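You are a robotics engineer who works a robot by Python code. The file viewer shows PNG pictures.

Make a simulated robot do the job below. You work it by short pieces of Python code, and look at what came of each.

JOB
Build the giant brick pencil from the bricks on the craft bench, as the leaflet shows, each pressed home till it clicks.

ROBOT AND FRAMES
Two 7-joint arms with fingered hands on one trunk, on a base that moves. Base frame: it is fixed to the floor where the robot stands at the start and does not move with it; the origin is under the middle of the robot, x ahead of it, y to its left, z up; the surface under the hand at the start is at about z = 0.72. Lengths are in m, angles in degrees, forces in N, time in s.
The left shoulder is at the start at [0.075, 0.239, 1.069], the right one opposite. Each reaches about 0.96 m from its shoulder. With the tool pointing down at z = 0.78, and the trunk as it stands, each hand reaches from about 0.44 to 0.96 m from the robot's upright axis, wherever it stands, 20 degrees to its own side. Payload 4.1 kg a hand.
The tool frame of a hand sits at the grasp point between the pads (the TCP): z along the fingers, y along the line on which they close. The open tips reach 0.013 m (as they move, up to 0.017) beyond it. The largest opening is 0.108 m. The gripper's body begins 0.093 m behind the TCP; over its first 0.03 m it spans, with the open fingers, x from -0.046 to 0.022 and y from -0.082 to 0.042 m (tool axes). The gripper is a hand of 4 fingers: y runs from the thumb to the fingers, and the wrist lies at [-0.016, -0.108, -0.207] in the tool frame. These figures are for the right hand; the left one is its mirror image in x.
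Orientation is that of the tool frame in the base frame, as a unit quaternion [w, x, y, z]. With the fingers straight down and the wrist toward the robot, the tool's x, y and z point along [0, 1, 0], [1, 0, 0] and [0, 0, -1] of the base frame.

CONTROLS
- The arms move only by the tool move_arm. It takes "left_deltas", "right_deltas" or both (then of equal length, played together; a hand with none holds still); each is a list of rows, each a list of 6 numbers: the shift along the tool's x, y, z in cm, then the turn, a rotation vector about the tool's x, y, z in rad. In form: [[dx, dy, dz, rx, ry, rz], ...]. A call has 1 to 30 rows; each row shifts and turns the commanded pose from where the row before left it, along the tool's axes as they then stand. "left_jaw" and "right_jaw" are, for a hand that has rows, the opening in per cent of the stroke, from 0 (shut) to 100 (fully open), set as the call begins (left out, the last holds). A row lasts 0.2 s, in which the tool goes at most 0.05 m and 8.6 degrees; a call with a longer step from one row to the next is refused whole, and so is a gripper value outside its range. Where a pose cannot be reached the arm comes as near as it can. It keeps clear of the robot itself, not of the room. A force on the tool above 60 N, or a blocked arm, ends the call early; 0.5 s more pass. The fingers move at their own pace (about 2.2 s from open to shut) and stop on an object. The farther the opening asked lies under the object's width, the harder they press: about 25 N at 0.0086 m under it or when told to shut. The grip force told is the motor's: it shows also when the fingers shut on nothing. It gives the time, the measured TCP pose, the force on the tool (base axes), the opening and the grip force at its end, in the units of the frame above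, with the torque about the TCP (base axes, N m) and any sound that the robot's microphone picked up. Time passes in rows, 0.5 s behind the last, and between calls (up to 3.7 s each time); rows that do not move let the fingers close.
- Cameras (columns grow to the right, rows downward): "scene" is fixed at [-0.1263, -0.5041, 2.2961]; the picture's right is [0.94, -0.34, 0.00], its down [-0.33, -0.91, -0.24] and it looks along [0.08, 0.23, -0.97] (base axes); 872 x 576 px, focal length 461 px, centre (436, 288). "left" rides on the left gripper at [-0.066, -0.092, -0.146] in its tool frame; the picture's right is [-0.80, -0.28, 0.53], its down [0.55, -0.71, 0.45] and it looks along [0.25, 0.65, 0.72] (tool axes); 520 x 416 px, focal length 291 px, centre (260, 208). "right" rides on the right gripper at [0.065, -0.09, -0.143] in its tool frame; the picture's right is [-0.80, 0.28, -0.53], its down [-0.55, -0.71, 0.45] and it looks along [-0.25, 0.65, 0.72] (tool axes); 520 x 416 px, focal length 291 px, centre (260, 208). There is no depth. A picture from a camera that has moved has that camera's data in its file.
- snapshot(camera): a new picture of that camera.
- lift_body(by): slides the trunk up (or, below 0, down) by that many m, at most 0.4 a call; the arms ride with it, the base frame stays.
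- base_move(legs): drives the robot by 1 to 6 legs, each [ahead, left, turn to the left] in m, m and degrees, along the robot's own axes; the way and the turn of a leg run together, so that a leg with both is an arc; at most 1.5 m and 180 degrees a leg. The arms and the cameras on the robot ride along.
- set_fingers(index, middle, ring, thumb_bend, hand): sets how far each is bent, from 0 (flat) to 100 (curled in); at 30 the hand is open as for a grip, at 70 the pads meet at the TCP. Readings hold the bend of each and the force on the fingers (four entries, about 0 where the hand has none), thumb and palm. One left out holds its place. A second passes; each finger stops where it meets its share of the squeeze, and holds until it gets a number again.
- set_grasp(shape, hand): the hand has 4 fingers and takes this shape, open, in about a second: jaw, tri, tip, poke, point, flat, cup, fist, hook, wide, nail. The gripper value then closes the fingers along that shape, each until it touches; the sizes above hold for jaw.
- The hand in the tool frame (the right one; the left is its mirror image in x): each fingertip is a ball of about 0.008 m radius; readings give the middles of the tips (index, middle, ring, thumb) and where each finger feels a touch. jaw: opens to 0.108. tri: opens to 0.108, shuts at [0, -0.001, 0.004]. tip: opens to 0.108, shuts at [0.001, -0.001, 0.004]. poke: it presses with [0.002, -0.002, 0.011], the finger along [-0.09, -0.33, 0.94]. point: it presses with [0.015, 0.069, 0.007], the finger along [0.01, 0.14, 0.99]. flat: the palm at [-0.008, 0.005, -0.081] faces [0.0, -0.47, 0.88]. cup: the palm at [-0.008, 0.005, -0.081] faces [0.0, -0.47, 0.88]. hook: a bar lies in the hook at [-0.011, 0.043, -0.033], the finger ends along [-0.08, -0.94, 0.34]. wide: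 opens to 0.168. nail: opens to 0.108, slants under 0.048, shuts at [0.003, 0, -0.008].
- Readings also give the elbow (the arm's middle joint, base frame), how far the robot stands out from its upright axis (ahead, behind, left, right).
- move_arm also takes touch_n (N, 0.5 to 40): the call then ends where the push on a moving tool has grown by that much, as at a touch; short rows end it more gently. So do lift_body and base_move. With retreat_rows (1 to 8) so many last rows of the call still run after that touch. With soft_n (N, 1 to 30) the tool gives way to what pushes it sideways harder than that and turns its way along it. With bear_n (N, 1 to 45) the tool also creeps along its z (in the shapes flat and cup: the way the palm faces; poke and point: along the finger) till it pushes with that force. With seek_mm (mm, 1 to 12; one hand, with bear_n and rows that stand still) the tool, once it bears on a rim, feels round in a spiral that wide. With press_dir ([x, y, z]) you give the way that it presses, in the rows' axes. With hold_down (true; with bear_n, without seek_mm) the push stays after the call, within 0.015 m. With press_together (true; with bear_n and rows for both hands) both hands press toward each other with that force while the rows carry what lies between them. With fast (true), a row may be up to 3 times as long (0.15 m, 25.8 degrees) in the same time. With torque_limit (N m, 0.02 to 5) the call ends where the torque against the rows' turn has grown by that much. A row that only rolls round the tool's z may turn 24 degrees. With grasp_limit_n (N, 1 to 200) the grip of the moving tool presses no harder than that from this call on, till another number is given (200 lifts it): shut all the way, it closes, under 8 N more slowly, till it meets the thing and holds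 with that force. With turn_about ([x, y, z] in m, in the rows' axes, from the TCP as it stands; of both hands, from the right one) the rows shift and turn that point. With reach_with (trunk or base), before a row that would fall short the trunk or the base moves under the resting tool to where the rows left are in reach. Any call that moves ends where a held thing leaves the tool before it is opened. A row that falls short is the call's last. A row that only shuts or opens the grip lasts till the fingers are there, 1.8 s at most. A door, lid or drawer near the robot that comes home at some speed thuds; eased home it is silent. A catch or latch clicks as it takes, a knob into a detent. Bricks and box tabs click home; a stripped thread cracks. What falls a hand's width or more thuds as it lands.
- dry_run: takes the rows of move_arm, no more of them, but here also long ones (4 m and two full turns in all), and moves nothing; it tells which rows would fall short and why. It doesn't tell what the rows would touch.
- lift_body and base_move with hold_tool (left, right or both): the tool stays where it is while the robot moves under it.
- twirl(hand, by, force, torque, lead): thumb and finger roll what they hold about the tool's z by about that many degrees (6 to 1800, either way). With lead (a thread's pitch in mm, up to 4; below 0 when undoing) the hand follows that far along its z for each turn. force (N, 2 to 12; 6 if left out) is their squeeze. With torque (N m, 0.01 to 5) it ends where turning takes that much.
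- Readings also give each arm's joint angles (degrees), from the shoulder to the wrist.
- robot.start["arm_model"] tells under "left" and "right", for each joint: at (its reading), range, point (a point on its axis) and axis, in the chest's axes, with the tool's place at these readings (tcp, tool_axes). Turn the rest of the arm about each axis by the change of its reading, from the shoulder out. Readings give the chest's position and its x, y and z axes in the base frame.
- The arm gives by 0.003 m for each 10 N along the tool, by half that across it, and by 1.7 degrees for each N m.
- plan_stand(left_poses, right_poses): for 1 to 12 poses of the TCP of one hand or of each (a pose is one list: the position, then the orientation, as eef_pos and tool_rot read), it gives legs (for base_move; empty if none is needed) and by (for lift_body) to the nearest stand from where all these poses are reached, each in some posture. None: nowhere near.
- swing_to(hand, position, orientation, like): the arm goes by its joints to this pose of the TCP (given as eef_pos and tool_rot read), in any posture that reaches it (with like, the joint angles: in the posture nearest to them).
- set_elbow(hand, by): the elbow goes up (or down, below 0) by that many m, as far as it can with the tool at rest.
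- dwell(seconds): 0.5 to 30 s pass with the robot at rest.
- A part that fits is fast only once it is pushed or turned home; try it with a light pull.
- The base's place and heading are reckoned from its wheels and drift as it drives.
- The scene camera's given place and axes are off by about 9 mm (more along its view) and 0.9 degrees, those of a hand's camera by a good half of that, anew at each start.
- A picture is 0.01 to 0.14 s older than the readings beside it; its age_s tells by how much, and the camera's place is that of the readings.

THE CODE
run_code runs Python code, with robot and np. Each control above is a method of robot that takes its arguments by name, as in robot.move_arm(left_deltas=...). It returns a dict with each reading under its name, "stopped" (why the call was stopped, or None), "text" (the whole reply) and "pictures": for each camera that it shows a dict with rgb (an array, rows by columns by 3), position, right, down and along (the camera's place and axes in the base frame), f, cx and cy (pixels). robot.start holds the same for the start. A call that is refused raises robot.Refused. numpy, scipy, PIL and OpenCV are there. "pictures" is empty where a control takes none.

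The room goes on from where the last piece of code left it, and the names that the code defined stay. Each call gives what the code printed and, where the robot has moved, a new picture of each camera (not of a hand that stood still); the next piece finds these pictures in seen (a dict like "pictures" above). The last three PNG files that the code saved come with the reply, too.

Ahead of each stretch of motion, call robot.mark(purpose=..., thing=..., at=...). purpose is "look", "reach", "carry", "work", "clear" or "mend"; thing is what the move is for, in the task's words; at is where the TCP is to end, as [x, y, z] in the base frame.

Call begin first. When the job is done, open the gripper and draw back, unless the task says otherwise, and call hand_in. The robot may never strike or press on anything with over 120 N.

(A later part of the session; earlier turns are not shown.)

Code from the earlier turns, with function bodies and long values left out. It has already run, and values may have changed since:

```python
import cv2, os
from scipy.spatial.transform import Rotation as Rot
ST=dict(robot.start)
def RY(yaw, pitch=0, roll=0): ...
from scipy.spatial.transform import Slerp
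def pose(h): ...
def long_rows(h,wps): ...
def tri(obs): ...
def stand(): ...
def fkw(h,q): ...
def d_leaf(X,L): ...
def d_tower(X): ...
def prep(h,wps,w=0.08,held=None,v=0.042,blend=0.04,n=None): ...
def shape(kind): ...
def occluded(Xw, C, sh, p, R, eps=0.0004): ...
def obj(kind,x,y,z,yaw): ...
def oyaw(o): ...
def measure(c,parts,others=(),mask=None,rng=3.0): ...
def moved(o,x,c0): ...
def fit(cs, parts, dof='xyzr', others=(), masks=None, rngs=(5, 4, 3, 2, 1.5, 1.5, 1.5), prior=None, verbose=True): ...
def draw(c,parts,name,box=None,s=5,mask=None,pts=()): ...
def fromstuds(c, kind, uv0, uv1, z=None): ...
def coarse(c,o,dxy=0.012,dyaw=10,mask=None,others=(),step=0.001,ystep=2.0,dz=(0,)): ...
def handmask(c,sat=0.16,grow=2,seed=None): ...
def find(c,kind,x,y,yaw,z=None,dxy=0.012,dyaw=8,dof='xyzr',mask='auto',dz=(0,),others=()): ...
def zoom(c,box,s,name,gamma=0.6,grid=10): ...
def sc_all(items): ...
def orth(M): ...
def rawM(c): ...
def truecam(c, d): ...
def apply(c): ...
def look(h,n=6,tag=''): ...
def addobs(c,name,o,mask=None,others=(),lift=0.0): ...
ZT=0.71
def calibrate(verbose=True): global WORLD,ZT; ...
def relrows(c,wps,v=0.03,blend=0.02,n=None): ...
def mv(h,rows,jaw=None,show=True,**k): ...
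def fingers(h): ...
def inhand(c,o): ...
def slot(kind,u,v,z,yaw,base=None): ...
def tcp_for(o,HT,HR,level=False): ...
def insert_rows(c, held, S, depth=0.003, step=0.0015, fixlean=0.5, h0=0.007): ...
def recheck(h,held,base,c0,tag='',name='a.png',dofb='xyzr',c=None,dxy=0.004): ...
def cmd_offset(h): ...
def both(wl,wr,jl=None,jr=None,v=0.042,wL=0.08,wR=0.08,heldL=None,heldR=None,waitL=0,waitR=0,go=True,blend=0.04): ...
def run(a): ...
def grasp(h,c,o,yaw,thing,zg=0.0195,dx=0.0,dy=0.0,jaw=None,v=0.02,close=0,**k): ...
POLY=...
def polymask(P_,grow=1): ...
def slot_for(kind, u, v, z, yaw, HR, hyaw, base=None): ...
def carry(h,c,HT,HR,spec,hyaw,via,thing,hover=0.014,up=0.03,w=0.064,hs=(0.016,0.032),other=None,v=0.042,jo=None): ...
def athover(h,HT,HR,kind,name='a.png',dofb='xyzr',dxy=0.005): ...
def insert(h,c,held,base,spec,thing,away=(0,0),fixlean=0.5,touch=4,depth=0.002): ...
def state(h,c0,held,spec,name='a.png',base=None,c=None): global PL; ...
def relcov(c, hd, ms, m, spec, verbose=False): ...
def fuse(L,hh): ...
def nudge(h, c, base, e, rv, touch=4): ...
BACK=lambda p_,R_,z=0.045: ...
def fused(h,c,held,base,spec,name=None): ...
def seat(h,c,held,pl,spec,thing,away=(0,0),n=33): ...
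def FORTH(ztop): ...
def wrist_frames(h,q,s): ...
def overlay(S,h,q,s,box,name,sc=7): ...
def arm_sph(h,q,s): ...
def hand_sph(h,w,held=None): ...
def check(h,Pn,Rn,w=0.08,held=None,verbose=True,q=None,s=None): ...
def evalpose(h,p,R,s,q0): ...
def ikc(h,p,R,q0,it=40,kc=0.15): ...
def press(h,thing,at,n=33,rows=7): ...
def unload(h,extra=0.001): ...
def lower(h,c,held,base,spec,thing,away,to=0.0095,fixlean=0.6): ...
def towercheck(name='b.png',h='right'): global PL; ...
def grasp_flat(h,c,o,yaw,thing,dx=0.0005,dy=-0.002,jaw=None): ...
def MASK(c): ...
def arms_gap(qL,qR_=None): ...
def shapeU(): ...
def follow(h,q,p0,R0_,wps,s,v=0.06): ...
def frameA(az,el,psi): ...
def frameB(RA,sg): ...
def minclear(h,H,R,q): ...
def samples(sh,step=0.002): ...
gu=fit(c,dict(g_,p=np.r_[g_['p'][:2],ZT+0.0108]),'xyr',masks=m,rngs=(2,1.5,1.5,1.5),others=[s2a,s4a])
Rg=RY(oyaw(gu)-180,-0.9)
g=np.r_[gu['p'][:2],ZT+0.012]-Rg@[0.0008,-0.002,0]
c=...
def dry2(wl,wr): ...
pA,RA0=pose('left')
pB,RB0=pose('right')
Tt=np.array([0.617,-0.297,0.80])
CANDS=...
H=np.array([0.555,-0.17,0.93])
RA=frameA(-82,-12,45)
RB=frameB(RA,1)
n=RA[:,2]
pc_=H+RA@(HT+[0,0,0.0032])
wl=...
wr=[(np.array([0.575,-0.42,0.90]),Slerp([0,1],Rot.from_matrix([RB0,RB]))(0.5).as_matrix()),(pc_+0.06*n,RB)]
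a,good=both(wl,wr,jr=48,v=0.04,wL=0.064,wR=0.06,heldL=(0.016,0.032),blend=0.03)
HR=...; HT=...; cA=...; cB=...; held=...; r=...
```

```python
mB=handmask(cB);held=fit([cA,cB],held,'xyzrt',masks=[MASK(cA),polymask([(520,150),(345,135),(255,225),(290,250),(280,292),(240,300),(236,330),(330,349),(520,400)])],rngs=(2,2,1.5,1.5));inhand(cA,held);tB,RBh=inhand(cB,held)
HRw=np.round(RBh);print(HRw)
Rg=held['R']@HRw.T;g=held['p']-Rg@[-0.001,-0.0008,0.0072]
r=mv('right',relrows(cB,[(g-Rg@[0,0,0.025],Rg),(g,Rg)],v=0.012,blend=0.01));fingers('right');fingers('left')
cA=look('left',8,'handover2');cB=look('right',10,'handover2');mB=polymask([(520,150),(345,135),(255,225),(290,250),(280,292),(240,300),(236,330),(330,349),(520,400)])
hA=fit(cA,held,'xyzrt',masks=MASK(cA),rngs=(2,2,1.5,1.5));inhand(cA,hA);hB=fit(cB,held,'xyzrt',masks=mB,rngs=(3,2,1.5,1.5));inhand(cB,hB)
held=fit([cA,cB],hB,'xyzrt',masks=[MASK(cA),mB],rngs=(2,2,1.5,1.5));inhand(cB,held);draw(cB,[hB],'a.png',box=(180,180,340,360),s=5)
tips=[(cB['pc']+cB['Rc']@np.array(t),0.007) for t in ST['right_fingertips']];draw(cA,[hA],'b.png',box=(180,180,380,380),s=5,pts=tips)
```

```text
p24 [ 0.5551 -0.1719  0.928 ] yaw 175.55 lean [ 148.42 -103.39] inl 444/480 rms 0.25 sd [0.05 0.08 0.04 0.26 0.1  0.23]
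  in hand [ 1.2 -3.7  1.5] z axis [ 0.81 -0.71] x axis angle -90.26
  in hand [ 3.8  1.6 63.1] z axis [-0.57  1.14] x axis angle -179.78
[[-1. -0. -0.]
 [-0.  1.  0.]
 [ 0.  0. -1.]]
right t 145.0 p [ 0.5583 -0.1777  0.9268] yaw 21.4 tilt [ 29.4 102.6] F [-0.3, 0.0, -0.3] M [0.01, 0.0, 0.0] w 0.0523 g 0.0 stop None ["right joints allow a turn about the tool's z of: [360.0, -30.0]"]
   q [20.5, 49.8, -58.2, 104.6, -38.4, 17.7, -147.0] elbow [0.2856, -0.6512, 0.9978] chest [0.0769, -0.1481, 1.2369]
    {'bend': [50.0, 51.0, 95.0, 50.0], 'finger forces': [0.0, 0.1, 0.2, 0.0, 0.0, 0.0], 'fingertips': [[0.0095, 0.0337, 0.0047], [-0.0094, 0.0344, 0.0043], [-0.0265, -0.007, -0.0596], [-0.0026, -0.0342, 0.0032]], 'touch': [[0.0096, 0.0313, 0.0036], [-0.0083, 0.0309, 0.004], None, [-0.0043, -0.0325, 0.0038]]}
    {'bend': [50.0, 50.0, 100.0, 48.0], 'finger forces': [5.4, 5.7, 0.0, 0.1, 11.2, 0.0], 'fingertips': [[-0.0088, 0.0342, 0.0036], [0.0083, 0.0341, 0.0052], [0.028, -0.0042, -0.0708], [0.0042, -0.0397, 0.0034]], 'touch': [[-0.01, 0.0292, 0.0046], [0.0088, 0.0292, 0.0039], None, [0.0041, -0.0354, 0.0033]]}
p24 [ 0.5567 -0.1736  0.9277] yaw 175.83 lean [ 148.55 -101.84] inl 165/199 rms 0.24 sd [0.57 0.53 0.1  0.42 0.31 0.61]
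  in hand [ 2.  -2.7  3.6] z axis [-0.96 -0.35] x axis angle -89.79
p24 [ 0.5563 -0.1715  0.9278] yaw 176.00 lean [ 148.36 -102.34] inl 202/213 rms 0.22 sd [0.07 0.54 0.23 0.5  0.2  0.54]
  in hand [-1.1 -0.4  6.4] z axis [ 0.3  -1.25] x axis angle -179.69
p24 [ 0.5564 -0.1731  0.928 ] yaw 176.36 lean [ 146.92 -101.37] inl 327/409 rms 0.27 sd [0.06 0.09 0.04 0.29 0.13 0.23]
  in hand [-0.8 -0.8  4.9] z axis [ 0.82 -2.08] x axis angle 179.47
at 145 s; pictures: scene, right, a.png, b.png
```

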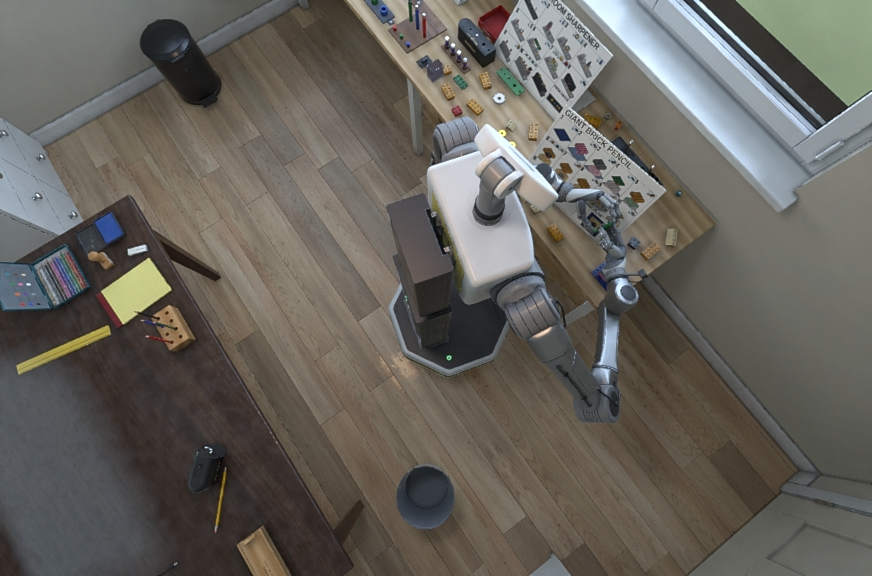

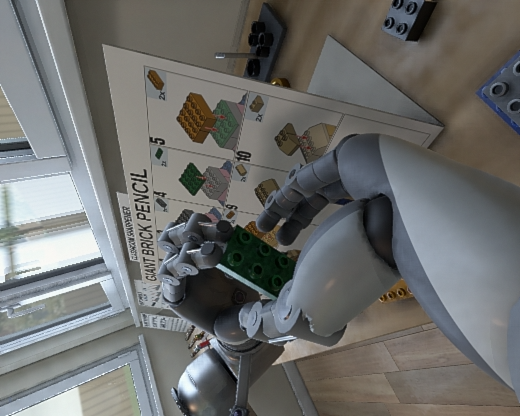

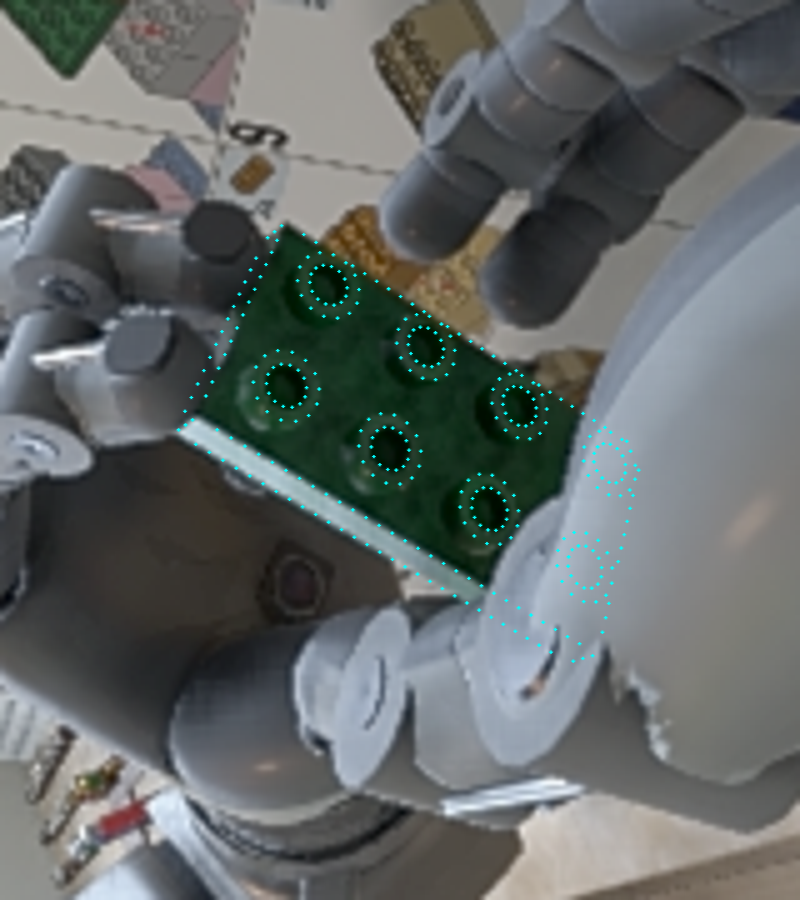

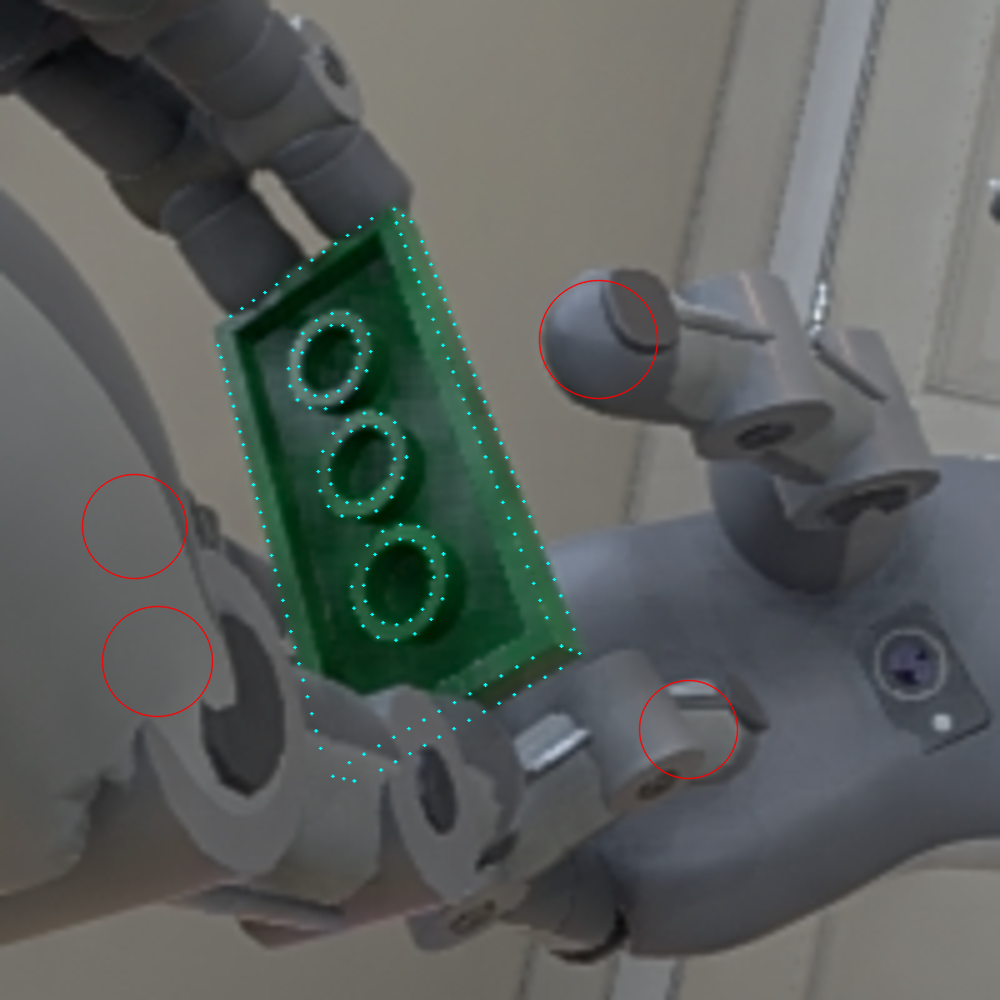

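```python
import inspect
from PIL import Image
cA=look('left',6,'ho');cB=look('right',6,'ho');sc=robot.snapshot(camera='scene')
Image.fromarray(np.clip(cA['rgb'],0,255).astype(np.uint8)).resize((1040,832),Image.LANCZOS).save('a.png')
Image.fromarray(np.clip(cB['rgb'],0,255).astype(np.uint8)).resize((1040,832),Image.LANCZOS).save('b.png')
Image.fromarray(sc['pictures']['scene']['rgb']).resize((1744,1152),Image.LANCZOS).save('c.png')
fingers('left');fingers('right')
print(pose('left'),pose('right'));print('n',n,'H',H)
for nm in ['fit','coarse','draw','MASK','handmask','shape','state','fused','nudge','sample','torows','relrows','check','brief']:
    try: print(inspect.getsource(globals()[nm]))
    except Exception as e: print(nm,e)
```

```text
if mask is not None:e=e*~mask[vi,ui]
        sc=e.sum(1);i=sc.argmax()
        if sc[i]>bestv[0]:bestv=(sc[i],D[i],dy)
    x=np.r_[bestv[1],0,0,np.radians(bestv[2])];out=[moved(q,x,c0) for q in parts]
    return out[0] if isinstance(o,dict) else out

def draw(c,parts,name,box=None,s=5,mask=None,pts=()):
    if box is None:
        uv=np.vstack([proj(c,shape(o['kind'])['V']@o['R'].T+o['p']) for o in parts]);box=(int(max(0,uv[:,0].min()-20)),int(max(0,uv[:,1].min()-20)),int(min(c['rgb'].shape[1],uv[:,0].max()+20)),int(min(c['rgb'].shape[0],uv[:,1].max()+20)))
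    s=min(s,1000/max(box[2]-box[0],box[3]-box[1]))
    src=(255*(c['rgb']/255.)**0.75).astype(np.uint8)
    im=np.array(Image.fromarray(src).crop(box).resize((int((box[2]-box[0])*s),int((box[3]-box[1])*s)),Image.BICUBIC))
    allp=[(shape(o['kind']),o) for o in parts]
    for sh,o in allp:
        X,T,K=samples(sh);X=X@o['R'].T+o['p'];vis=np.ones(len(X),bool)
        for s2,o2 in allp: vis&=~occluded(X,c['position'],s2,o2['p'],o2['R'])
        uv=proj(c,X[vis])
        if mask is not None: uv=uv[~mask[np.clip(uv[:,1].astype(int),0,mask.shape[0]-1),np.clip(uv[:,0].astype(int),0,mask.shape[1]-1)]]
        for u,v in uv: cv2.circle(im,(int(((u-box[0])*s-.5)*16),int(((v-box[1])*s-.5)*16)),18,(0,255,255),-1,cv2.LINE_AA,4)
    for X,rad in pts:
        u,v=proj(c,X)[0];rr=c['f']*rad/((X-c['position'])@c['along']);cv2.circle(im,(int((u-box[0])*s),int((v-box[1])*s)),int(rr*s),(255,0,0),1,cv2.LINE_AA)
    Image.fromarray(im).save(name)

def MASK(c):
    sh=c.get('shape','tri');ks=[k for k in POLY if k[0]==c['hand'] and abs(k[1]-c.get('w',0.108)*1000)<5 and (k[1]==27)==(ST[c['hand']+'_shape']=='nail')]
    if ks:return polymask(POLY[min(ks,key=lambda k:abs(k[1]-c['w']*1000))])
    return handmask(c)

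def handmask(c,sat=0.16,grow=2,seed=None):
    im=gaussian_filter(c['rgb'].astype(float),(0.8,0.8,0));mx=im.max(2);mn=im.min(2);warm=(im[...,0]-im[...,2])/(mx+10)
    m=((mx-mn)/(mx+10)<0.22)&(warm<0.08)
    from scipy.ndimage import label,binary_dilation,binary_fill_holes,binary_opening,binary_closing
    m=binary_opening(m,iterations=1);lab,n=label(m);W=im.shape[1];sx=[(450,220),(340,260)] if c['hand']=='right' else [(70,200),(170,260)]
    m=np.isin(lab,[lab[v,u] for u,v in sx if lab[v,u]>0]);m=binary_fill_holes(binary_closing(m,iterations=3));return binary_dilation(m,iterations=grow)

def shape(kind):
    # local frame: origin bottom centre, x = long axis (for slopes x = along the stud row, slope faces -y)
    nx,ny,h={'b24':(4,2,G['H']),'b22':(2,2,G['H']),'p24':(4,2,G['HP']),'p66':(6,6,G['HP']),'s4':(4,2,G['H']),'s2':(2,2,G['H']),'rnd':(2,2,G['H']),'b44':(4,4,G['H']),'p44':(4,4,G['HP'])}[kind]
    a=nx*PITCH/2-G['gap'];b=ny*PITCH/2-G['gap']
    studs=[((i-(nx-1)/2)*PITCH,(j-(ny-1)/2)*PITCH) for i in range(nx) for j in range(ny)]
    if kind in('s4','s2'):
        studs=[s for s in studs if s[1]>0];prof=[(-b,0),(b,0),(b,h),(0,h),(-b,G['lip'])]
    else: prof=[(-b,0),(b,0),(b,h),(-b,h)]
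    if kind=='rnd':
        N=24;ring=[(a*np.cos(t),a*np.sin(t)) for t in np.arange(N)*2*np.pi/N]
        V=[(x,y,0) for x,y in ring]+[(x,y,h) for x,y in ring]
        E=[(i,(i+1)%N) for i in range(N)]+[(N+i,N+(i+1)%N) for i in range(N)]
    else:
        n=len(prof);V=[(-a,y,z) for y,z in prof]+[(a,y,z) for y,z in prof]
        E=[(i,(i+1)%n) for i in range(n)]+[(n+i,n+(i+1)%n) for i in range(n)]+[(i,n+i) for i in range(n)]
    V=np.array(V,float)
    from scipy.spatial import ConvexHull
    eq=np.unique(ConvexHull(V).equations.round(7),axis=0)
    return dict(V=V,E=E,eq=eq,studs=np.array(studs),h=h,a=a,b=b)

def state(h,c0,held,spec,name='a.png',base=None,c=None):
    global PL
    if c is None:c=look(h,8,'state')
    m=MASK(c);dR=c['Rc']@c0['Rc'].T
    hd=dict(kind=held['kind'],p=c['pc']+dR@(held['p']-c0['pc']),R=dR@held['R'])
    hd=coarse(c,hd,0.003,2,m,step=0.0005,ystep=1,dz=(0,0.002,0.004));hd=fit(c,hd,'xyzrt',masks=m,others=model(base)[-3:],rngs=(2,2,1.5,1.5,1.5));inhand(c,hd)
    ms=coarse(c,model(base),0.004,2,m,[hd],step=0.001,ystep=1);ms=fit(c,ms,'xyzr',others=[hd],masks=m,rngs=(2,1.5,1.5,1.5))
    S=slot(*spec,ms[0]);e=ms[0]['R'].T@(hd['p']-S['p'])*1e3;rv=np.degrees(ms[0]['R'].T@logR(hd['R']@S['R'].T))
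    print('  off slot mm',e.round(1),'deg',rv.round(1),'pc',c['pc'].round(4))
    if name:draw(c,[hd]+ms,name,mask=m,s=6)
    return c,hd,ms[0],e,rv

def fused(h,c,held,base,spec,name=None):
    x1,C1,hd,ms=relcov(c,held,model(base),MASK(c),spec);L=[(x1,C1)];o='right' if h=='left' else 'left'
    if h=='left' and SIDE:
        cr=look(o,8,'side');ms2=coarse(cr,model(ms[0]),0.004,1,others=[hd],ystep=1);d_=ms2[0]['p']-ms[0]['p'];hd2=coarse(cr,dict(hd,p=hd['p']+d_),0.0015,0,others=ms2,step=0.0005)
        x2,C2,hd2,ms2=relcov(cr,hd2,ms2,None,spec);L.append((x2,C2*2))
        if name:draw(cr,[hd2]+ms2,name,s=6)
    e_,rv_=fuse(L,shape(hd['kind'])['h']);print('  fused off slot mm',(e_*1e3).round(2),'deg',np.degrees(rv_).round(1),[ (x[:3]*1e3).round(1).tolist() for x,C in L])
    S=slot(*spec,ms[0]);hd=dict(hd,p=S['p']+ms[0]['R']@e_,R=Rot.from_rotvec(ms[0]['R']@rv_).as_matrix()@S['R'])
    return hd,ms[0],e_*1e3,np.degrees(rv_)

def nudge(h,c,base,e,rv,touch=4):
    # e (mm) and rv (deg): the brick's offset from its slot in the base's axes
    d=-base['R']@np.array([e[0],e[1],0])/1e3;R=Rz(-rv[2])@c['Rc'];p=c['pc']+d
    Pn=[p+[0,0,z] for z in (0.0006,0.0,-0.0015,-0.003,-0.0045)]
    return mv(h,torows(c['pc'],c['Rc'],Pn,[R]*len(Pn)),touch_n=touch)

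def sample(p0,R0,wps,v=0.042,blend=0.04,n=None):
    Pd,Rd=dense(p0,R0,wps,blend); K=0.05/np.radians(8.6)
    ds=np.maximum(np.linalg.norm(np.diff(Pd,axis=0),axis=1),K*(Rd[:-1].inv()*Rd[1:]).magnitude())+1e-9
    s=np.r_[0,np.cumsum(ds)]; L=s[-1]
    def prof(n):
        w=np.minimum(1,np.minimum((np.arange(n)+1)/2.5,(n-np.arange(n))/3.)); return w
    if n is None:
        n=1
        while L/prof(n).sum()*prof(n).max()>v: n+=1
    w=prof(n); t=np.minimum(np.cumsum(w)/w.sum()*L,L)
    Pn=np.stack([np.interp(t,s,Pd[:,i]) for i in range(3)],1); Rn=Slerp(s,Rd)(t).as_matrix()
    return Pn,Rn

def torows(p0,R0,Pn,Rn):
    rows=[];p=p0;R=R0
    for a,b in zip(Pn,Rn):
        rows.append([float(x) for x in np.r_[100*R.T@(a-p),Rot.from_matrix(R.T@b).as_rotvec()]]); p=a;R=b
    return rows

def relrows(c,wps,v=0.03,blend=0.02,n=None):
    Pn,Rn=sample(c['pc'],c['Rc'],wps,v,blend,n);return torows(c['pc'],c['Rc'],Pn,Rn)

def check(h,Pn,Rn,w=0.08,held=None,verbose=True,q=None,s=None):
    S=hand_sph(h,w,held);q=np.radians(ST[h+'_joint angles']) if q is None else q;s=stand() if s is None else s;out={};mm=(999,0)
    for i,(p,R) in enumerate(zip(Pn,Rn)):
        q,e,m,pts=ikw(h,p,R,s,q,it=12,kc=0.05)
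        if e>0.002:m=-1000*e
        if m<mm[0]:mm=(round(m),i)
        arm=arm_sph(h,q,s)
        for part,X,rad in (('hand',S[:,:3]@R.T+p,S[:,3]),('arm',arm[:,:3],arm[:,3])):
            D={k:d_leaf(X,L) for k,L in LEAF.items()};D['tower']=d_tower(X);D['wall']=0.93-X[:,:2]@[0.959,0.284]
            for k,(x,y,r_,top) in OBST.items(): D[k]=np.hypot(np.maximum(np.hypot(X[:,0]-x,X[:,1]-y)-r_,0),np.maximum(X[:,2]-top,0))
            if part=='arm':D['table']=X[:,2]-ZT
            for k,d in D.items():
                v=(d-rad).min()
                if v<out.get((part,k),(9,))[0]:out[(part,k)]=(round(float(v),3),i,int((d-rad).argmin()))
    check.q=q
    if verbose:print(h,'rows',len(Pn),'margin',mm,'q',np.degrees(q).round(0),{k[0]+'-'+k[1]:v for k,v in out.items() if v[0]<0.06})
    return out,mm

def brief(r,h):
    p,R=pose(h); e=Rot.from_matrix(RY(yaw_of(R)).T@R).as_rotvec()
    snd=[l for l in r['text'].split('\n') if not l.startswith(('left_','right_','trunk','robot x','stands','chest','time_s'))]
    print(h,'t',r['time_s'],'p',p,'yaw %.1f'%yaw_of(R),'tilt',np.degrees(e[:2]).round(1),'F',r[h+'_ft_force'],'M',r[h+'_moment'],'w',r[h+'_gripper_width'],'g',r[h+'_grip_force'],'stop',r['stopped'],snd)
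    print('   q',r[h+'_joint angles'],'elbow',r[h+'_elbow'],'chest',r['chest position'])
at 145 s; pictures: a.png, b.png, c.png
```

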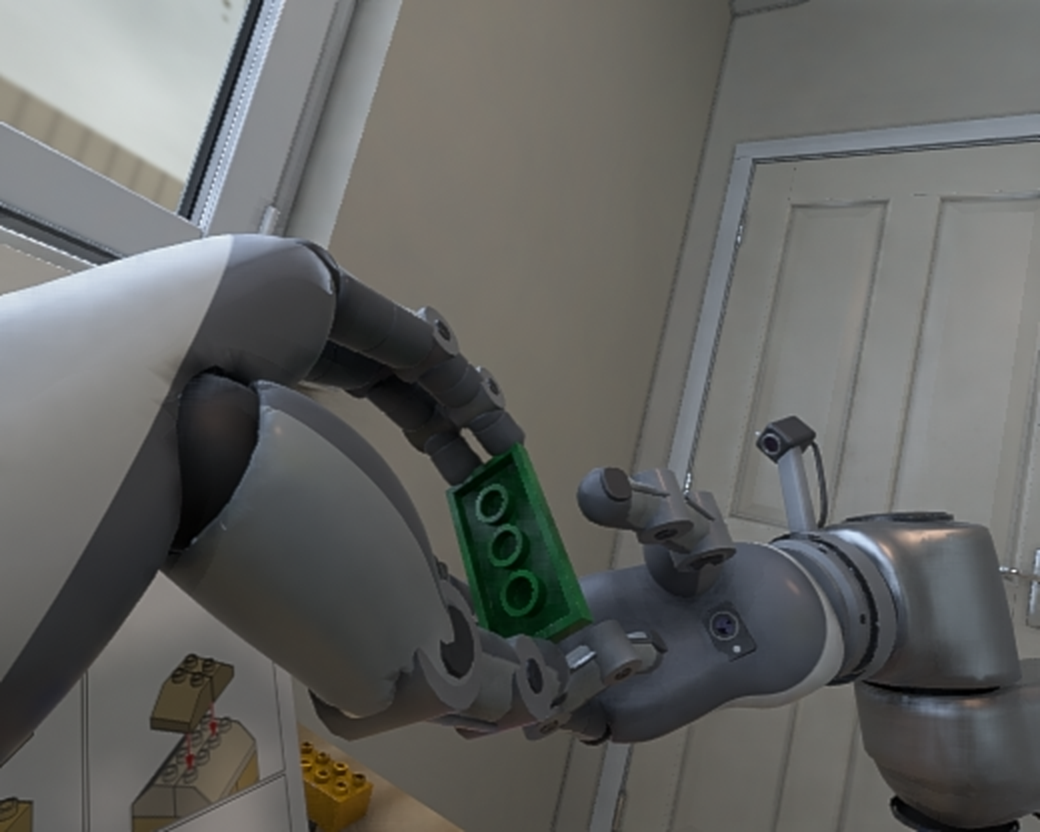

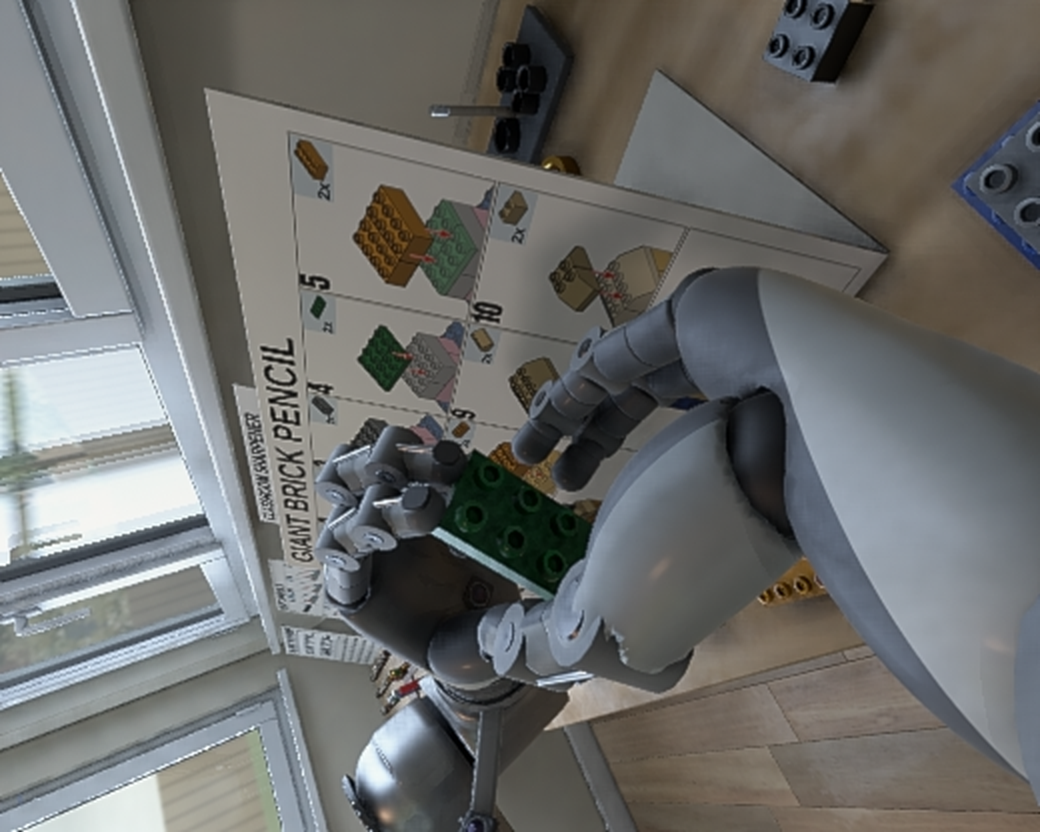

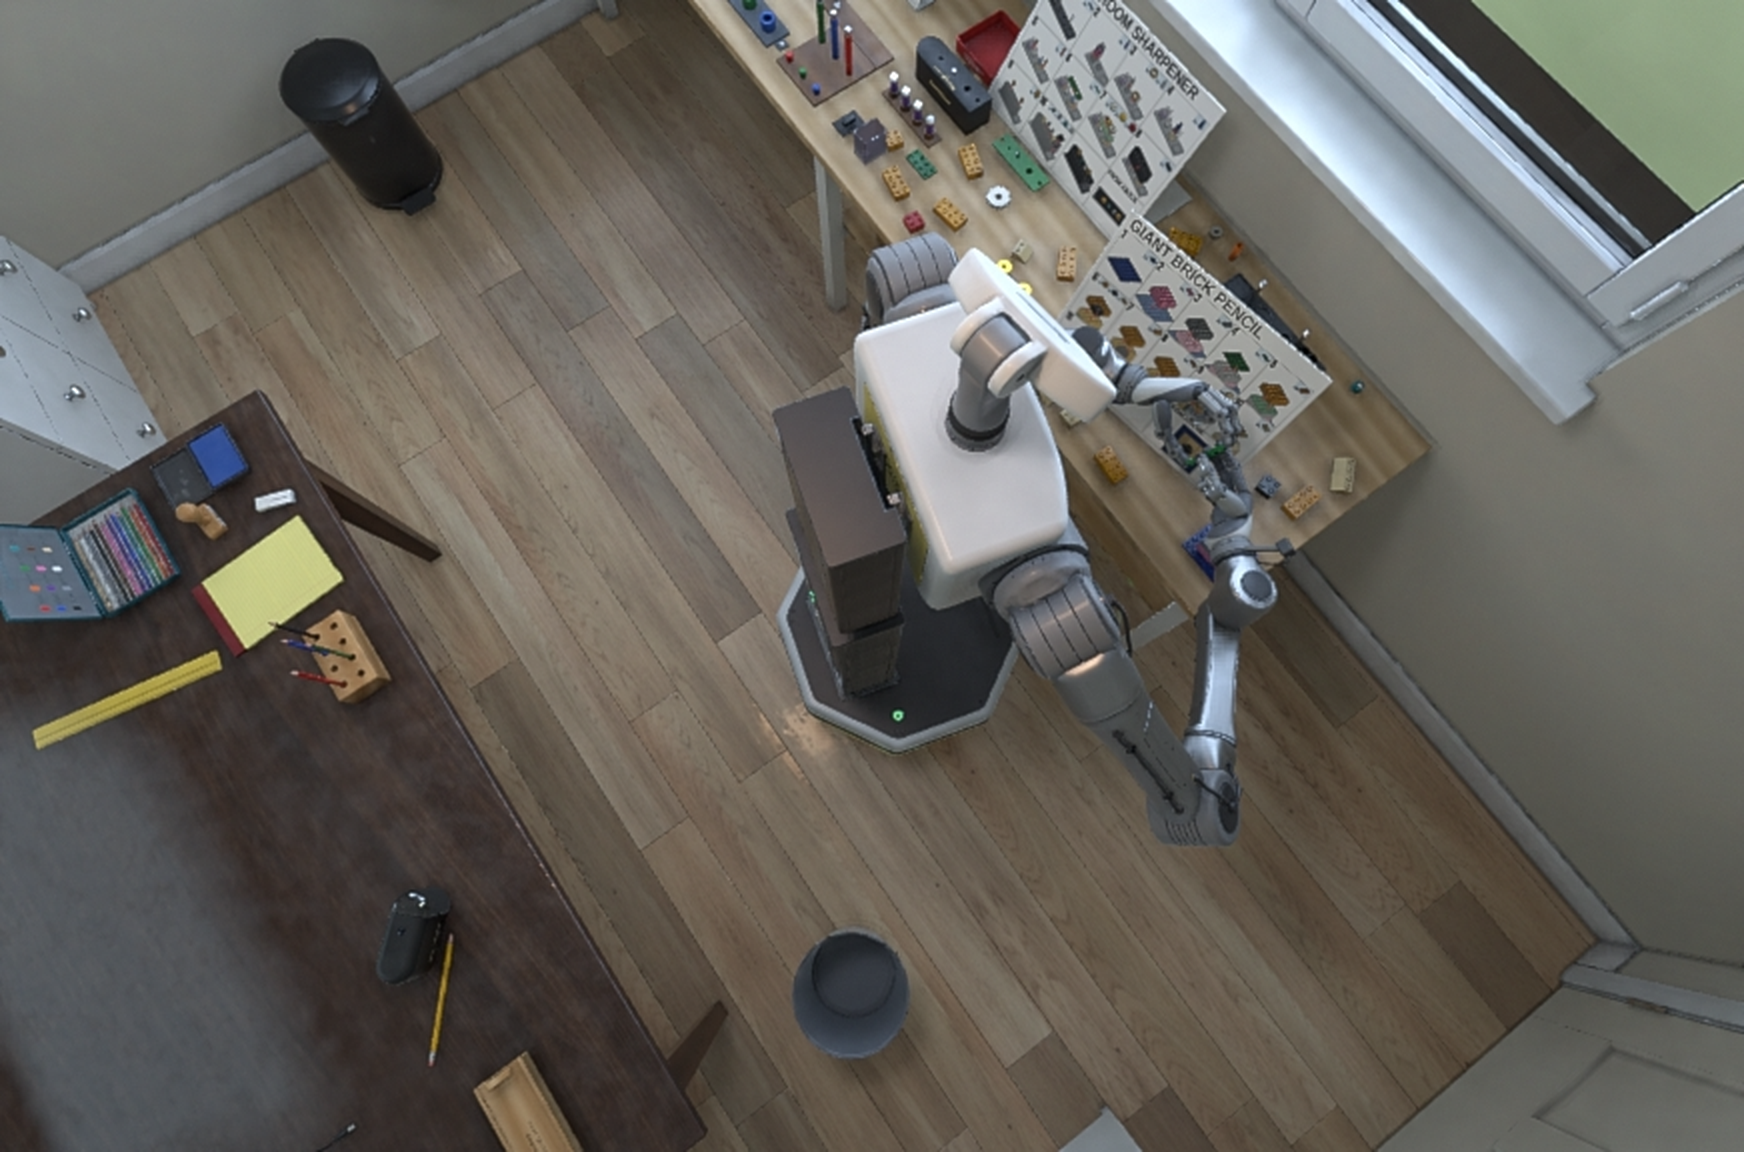

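```python
fingers('left');fingers('right')
print(pose('left'),pose('right'));print('n',n,'H',H)
print(hA,hB,held)
for c_,o_ in ((cB,hB),(cA,hA),(cB,held)):
    inhand(c_,o_)
```

```text
{'bend': [50.0, 50.0, 100.0, 48.0], 'finger forces': [5.4, 5.7, 0.0, 0.1, 11.2, 0.0], 'fingertips': [[-0.0088, 0.0342, 0.0036], [0.0083, 0.0341, 0.0052], [0.028, -0.0042, -0.0708], [0.0042, -0.0397, 0.0034]], 'touch': [[-0.01, 0.0292, 0.0046], [0.0088, 0.0292, 0.0039], None, [0.0041, -0.0354, 0.0033]]}
    {'bend': [50.0, 51.0, 95.0, 50.0], 'finger forces': [0.0, 0.1, 0.2, 0.0, 0.0, 0.0], 'fingertips': [[0.0095, 0.0337, 0.0047], [-0.0094, 0.0344, 0.0043], [-0.0265, -0.007, -0.0596], [-0.0026, -0.0342, 0.0032]], 'touch': [[0.0096, 0.0313, 0.0036], [-0.0083, 0.0309, 0.004], None, [-0.0043, -0.0325, 0.0038]]}
(array([ 0.5582, -0.1698,  0.9307]), array([[ 0.67708072,  0.72257596,  0.13944778],
       [ 0.24799053, -0.04562529, -0.96768746],
       [-0.69286535,  0.68978425, -0.210084  ]])) (array([ 0.5583, -0.1777,  0.9268]), array([[ 0.7243286 ,  0.67473876, -0.1416887 ],
       [-0.05853116,  0.26494562,  0.96248528],
       [ 0.68696592, -0.68886242,  0.23140093]]))
n [ 0.13613183 -0.96862834 -0.20791169] H [ 0.555 -0.17   0.93 ]
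{'kind': 'p24', 'p': array([ 0.55667543, -0.17358428,  0.92774574]), 'R': array([[-0.72062444,  0.68204926,  0.12453605],
       [ 0.05252838,  0.23281369, -0.97110172],
       [-0.69133291, -0.69325795, -0.20359818]])} {'kind': 'p24', 'p': array([ 0.55626101, -0.17149144,  0.92782418]), 'R': array([[-0.72917367,  0.67175694,  0.13056945],
       [ 0.05099202,  0.24360433, -0.96853329],
       [-0.68242624, -0.69957097, -0.21188411]])} {'kind': 'p24', 'p': array([ 0.55637748, -0.17307376,  0.92802011]), 'R': array([[-0.71788532,  0.68440959,  0.12737418],
       [ 0.04565753,  0.22886003, -0.97238803],
       [-0.69466255, -0.6922475 , -0.1955437 ]])}
  in hand [-1.1 -0.4  6.4] z axis [ 0.3  -1.25] x axis angle -179.69
  in hand [ 2.  -2.7  3.6] z axis [-0.96 -0.35] x axis angle -89.79
  in hand [-0.8 -0.8  4.9] z axis [ 0.82 -2.08] x axis angle 179.47
at 145 s; pictures: none, as the robot has not moved
```

```python
robot.mark(purpose='mend',thing='green plate',at=[0.5585,-0.179,0.9265])
r=mv('right',[[0,-0.03,-0.12,0,0,0]],jaw=0,grasp_limit_n=12)
r=mv('right',[[0]*6]) if abs(r['right_grip_force'])<6 else r
fingers('left');fingers('right');print(r['left_ft_force'],r['right_ft_force'])
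cB=look('right',8,'ho2');cA=look('left',8,'ho2')
m=MASK(cB);hB2=fit(cB,hB,'xyzrt',masks=m,rngs=(2,1.5,1.5,1.5));inhand(cB,hB2)
draw(cB,[hB2],'a.png',mask=m,s=7);draw(cA,[hA],'b.png',s=7)
```

```text
right t 145.7 p [ 0.5586 -0.1791  0.927 ] yaw 21.3 tilt [ 29.5 102.5] F [-0.4, 0.0, 0.0] M [0.0, 0.01, 0.03] w 0.0397 g 0.0 stop None ["right joints allow a turn about the tool's z of: [360.0, -30.0]"]
   q [20.4, 50.0, -58.1, 104.7, -38.4, 17.8, -147.0] elbow [0.2856, -0.6547, 0.9977] chest [0.0768, -0.1482, 1.2369]
right t 146.4 p [ 0.559  -0.1792  0.9265] yaw 21.3 tilt [ 29.5 102.5] F [1.4, 0.9, -0.2] M [0.02, -0.04, -0.03] w 0.0286 g 12.1 stop None ["right joints allow a turn about the tool's z of: [360.0, -30.0]"]
   q [20.4, 49.9, -58.1, 104.6, -38.4, 17.9, -147.1] elbow [0.2856, -0.6547, 0.9977] chest [0.0769, -0.1481, 1.2369]
    {'bend': [50.0, 50.0, 100.0, 48.0], 'finger forces': [5.4, 5.7, 0.0, 0.1, 11.1, 0.0], 'fingertips': [[-0.0094, 0.034, 0.0036], [0.0083, 0.0341, 0.0052], [0.028, -0.0042, -0.0708], [0.0042, -0.0397, 0.0034]], 'touch': [[-0.01, 0.0291, 0.0032], [0.009, 0.0291, 0.0049], None, [0.0043, -0.0347, 0.0027]]}
    {'bend': [60.0, 60.0, 96.0, 59.0], 'finger forces': [3.1, 2.9, 0.0, 0.0, 4.2, 0.0], 'fingertips': [[0.0081, 0.0209, 0.0041], [-0.0084, 0.0217, 0.0033], [-0.0277, -0.006, -0.0616], [-0.0014, -0.0228, 0.0025]], 'touch': [[0.0094, 0.0151, 0.0053], [-0.0099, 0.0149, 0.0049], None, [-0.0016, -0.0159, 0.0029]]}
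[-0.8, -1.5, 1.2] [1.4, 0.9, -0.2]
p24 [ 0.5563 -0.1715  0.9278] yaw 176.00 lean [ 148.36 -102.34] inl 0/0 rms nan sd [1000000. 1000000. 1000000.   57000.   57000.   57000.]
  in hand [-1.7 -0.   9.2] z axis [ 0.37 -1.2 ] x axis angle -179.59
at 146 s; pictures: scene, right, a.png, b.png
```

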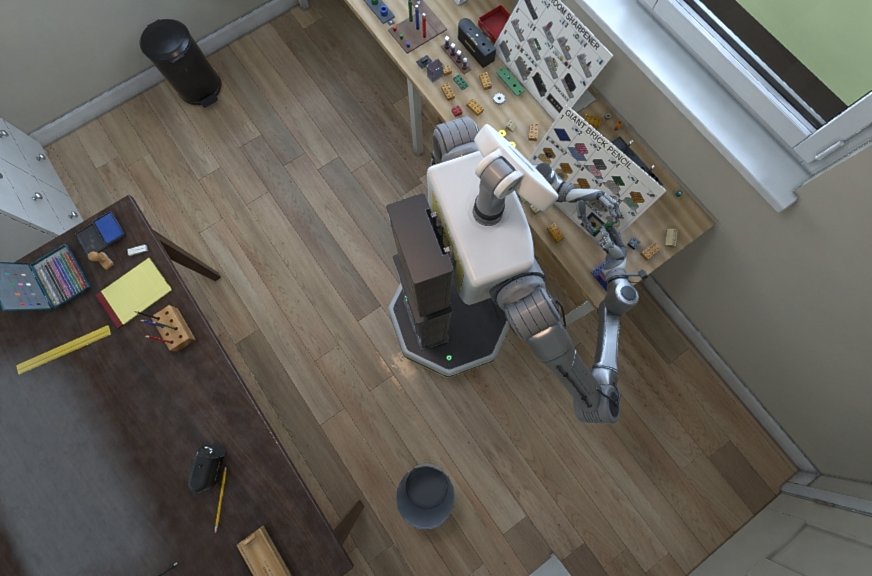

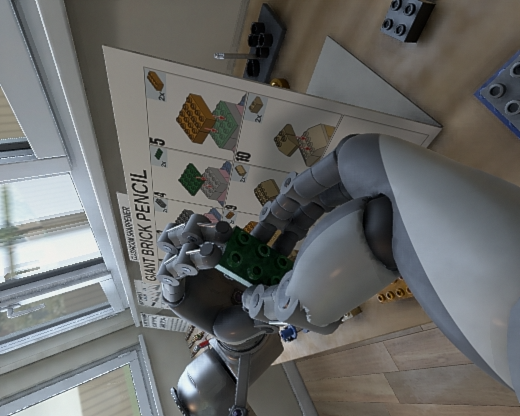

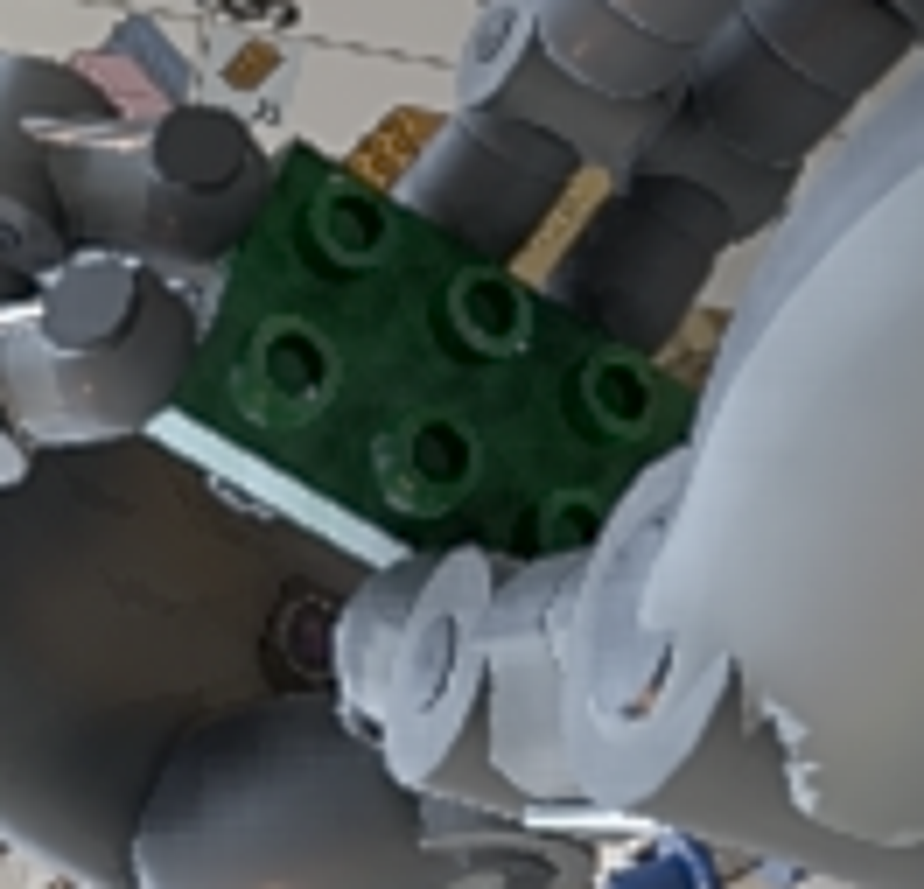

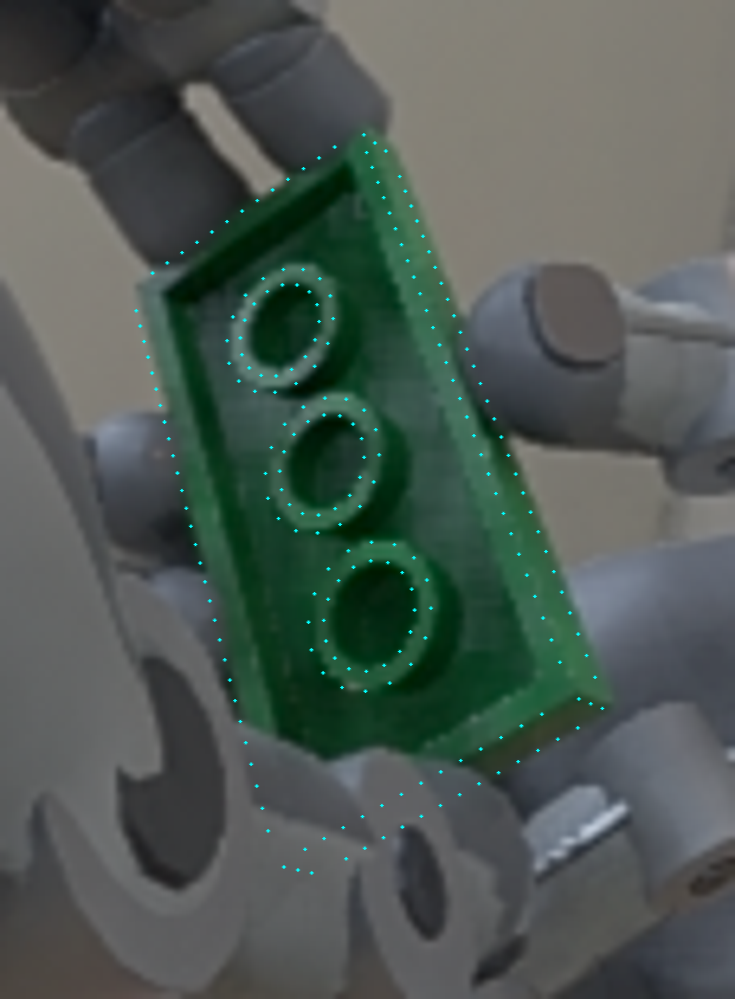

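```python
print(POLY.keys()); print(POLY[('right',55)] if ('right',55) in POLY else None)
zoom(cB,(200,190,340,340),'a.png',7) if False else None
im=Image.fromarray((255*(cB['rgb']/255.)**0.7).astype(np.uint8)).crop((200,180,360,340)).resize((960,960),Image.BICUBIC);im=np.array(im)
for k in range(0,161,10):
    cv2.line(im,(k*6,0),(k*6,12),(255,255,0),1);cv2.putText(im,str(200+k),(k*6,24),0,0.4,(255,255,0),1)
    cv2.line(im,(0,k*6),(12,k*6),(255,255,0),1);cv2.putText(im,str(180+k),(14,k*6+4),0,0.4,(255,255,0),1)
Image.fromarray(im).save('a.png')
```

```text
dict_keys([('left', 57), ('left', 22), ('right', 55), ('left', 27)])
[(520, 150), (380, 132), (345, 135), (335, 150), (300, 160), (286, 175), (283, 186), (270, 192), (266, 206), (257, 219), (295, 233), (312, 218), (325, 215), (305, 238), (294, 265), (290, 280), (280, 292), (277, 303), (258, 305), (250, 308), (240, 315), (237, 325), (243, 337), (250, 343), (280, 351), (330, 349), (347, 335), (380, 300), (520, 400)]
at 146 s; pictures: a.png
```

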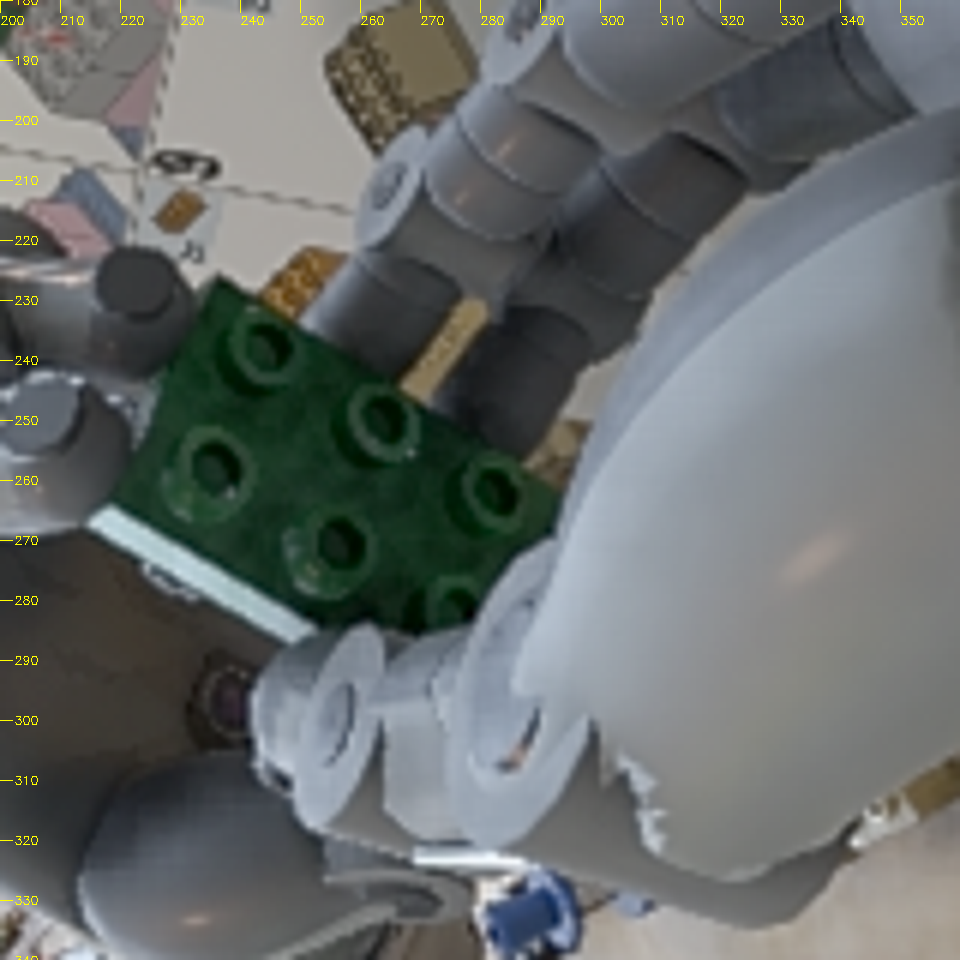

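```python
POLY[('right',29)]=[(520,150),(380,132),(345,135),(325,150),(295,165),(280,186),(280,193),(272,200),(264,203),(259,215),(258,223),(251,233),(288,252),(298,242),(308,232),(297,258),(292,269),(283,275),(278,283),(266,285),(260,283),(250,286),(241,296),(242,308),(250,318),(280,326),(325,335),(347,320),(380,300),(520,400)]
m=MASK(cB);print(m.mean())
h0=coarse(cB,hB,0.002,0,m,step=0.0005,dz=(-0.002,-0.001,0,0.001,0.002))
hB2=fit(cB,h0,'xyzrt',masks=m,rngs=(2,2,1.5,1.5,1.5));HT,HR=inhand(cB,hB2)
draw(cB,[hB2],'a.png',mask=m,s=7)
mA=MASK(cA);hA2=fit(cA,hA,'xyzrt',masks=mA,rngs=(2,2,1.5,1.5,1.5));inhand(cA,hA2);inhand(cB,hA2)
# thumb of the right hand as seen by the left camera
tp=np.array(ST['right_fingertips']);pts=[(cB['pc']+cB['Rc']@t,0.007) for t in tp[[0,1,3]]]
draw(cA,[hA2],'b.png',mask=mA,s=7,pts=pts)
```

```text
0.23035318047337278
p24 [ 0.5566 -0.1732  0.9283] yaw 176.34 lean [ 147.52 -102.1 ] inl 200/211 rms 0.25 sd [0.06 0.55 0.23 0.45 0.18 0.54]
  in hand [-1.1 -0.6  7.6] z axis [ 0.61 -1.31] x axis angle -179.50
p24 [ 0.5558 -0.1734  0.9282] yaw 175.41 lean [ 149.79 -102.08] inl 170/192 rms 0.28 sd [0.63 0.59 0.1  0.45 0.32 0.62]
  in hand [ 1.4 -3.   3. ] z axis [-0.9  -0.65] x axis angle -89.77
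  in hand [-1.7 -1.1  7.5] z axis [ 0.14 -1.76] x axis angle 179.68
at 146 s; pictures: a.png, b.png
```

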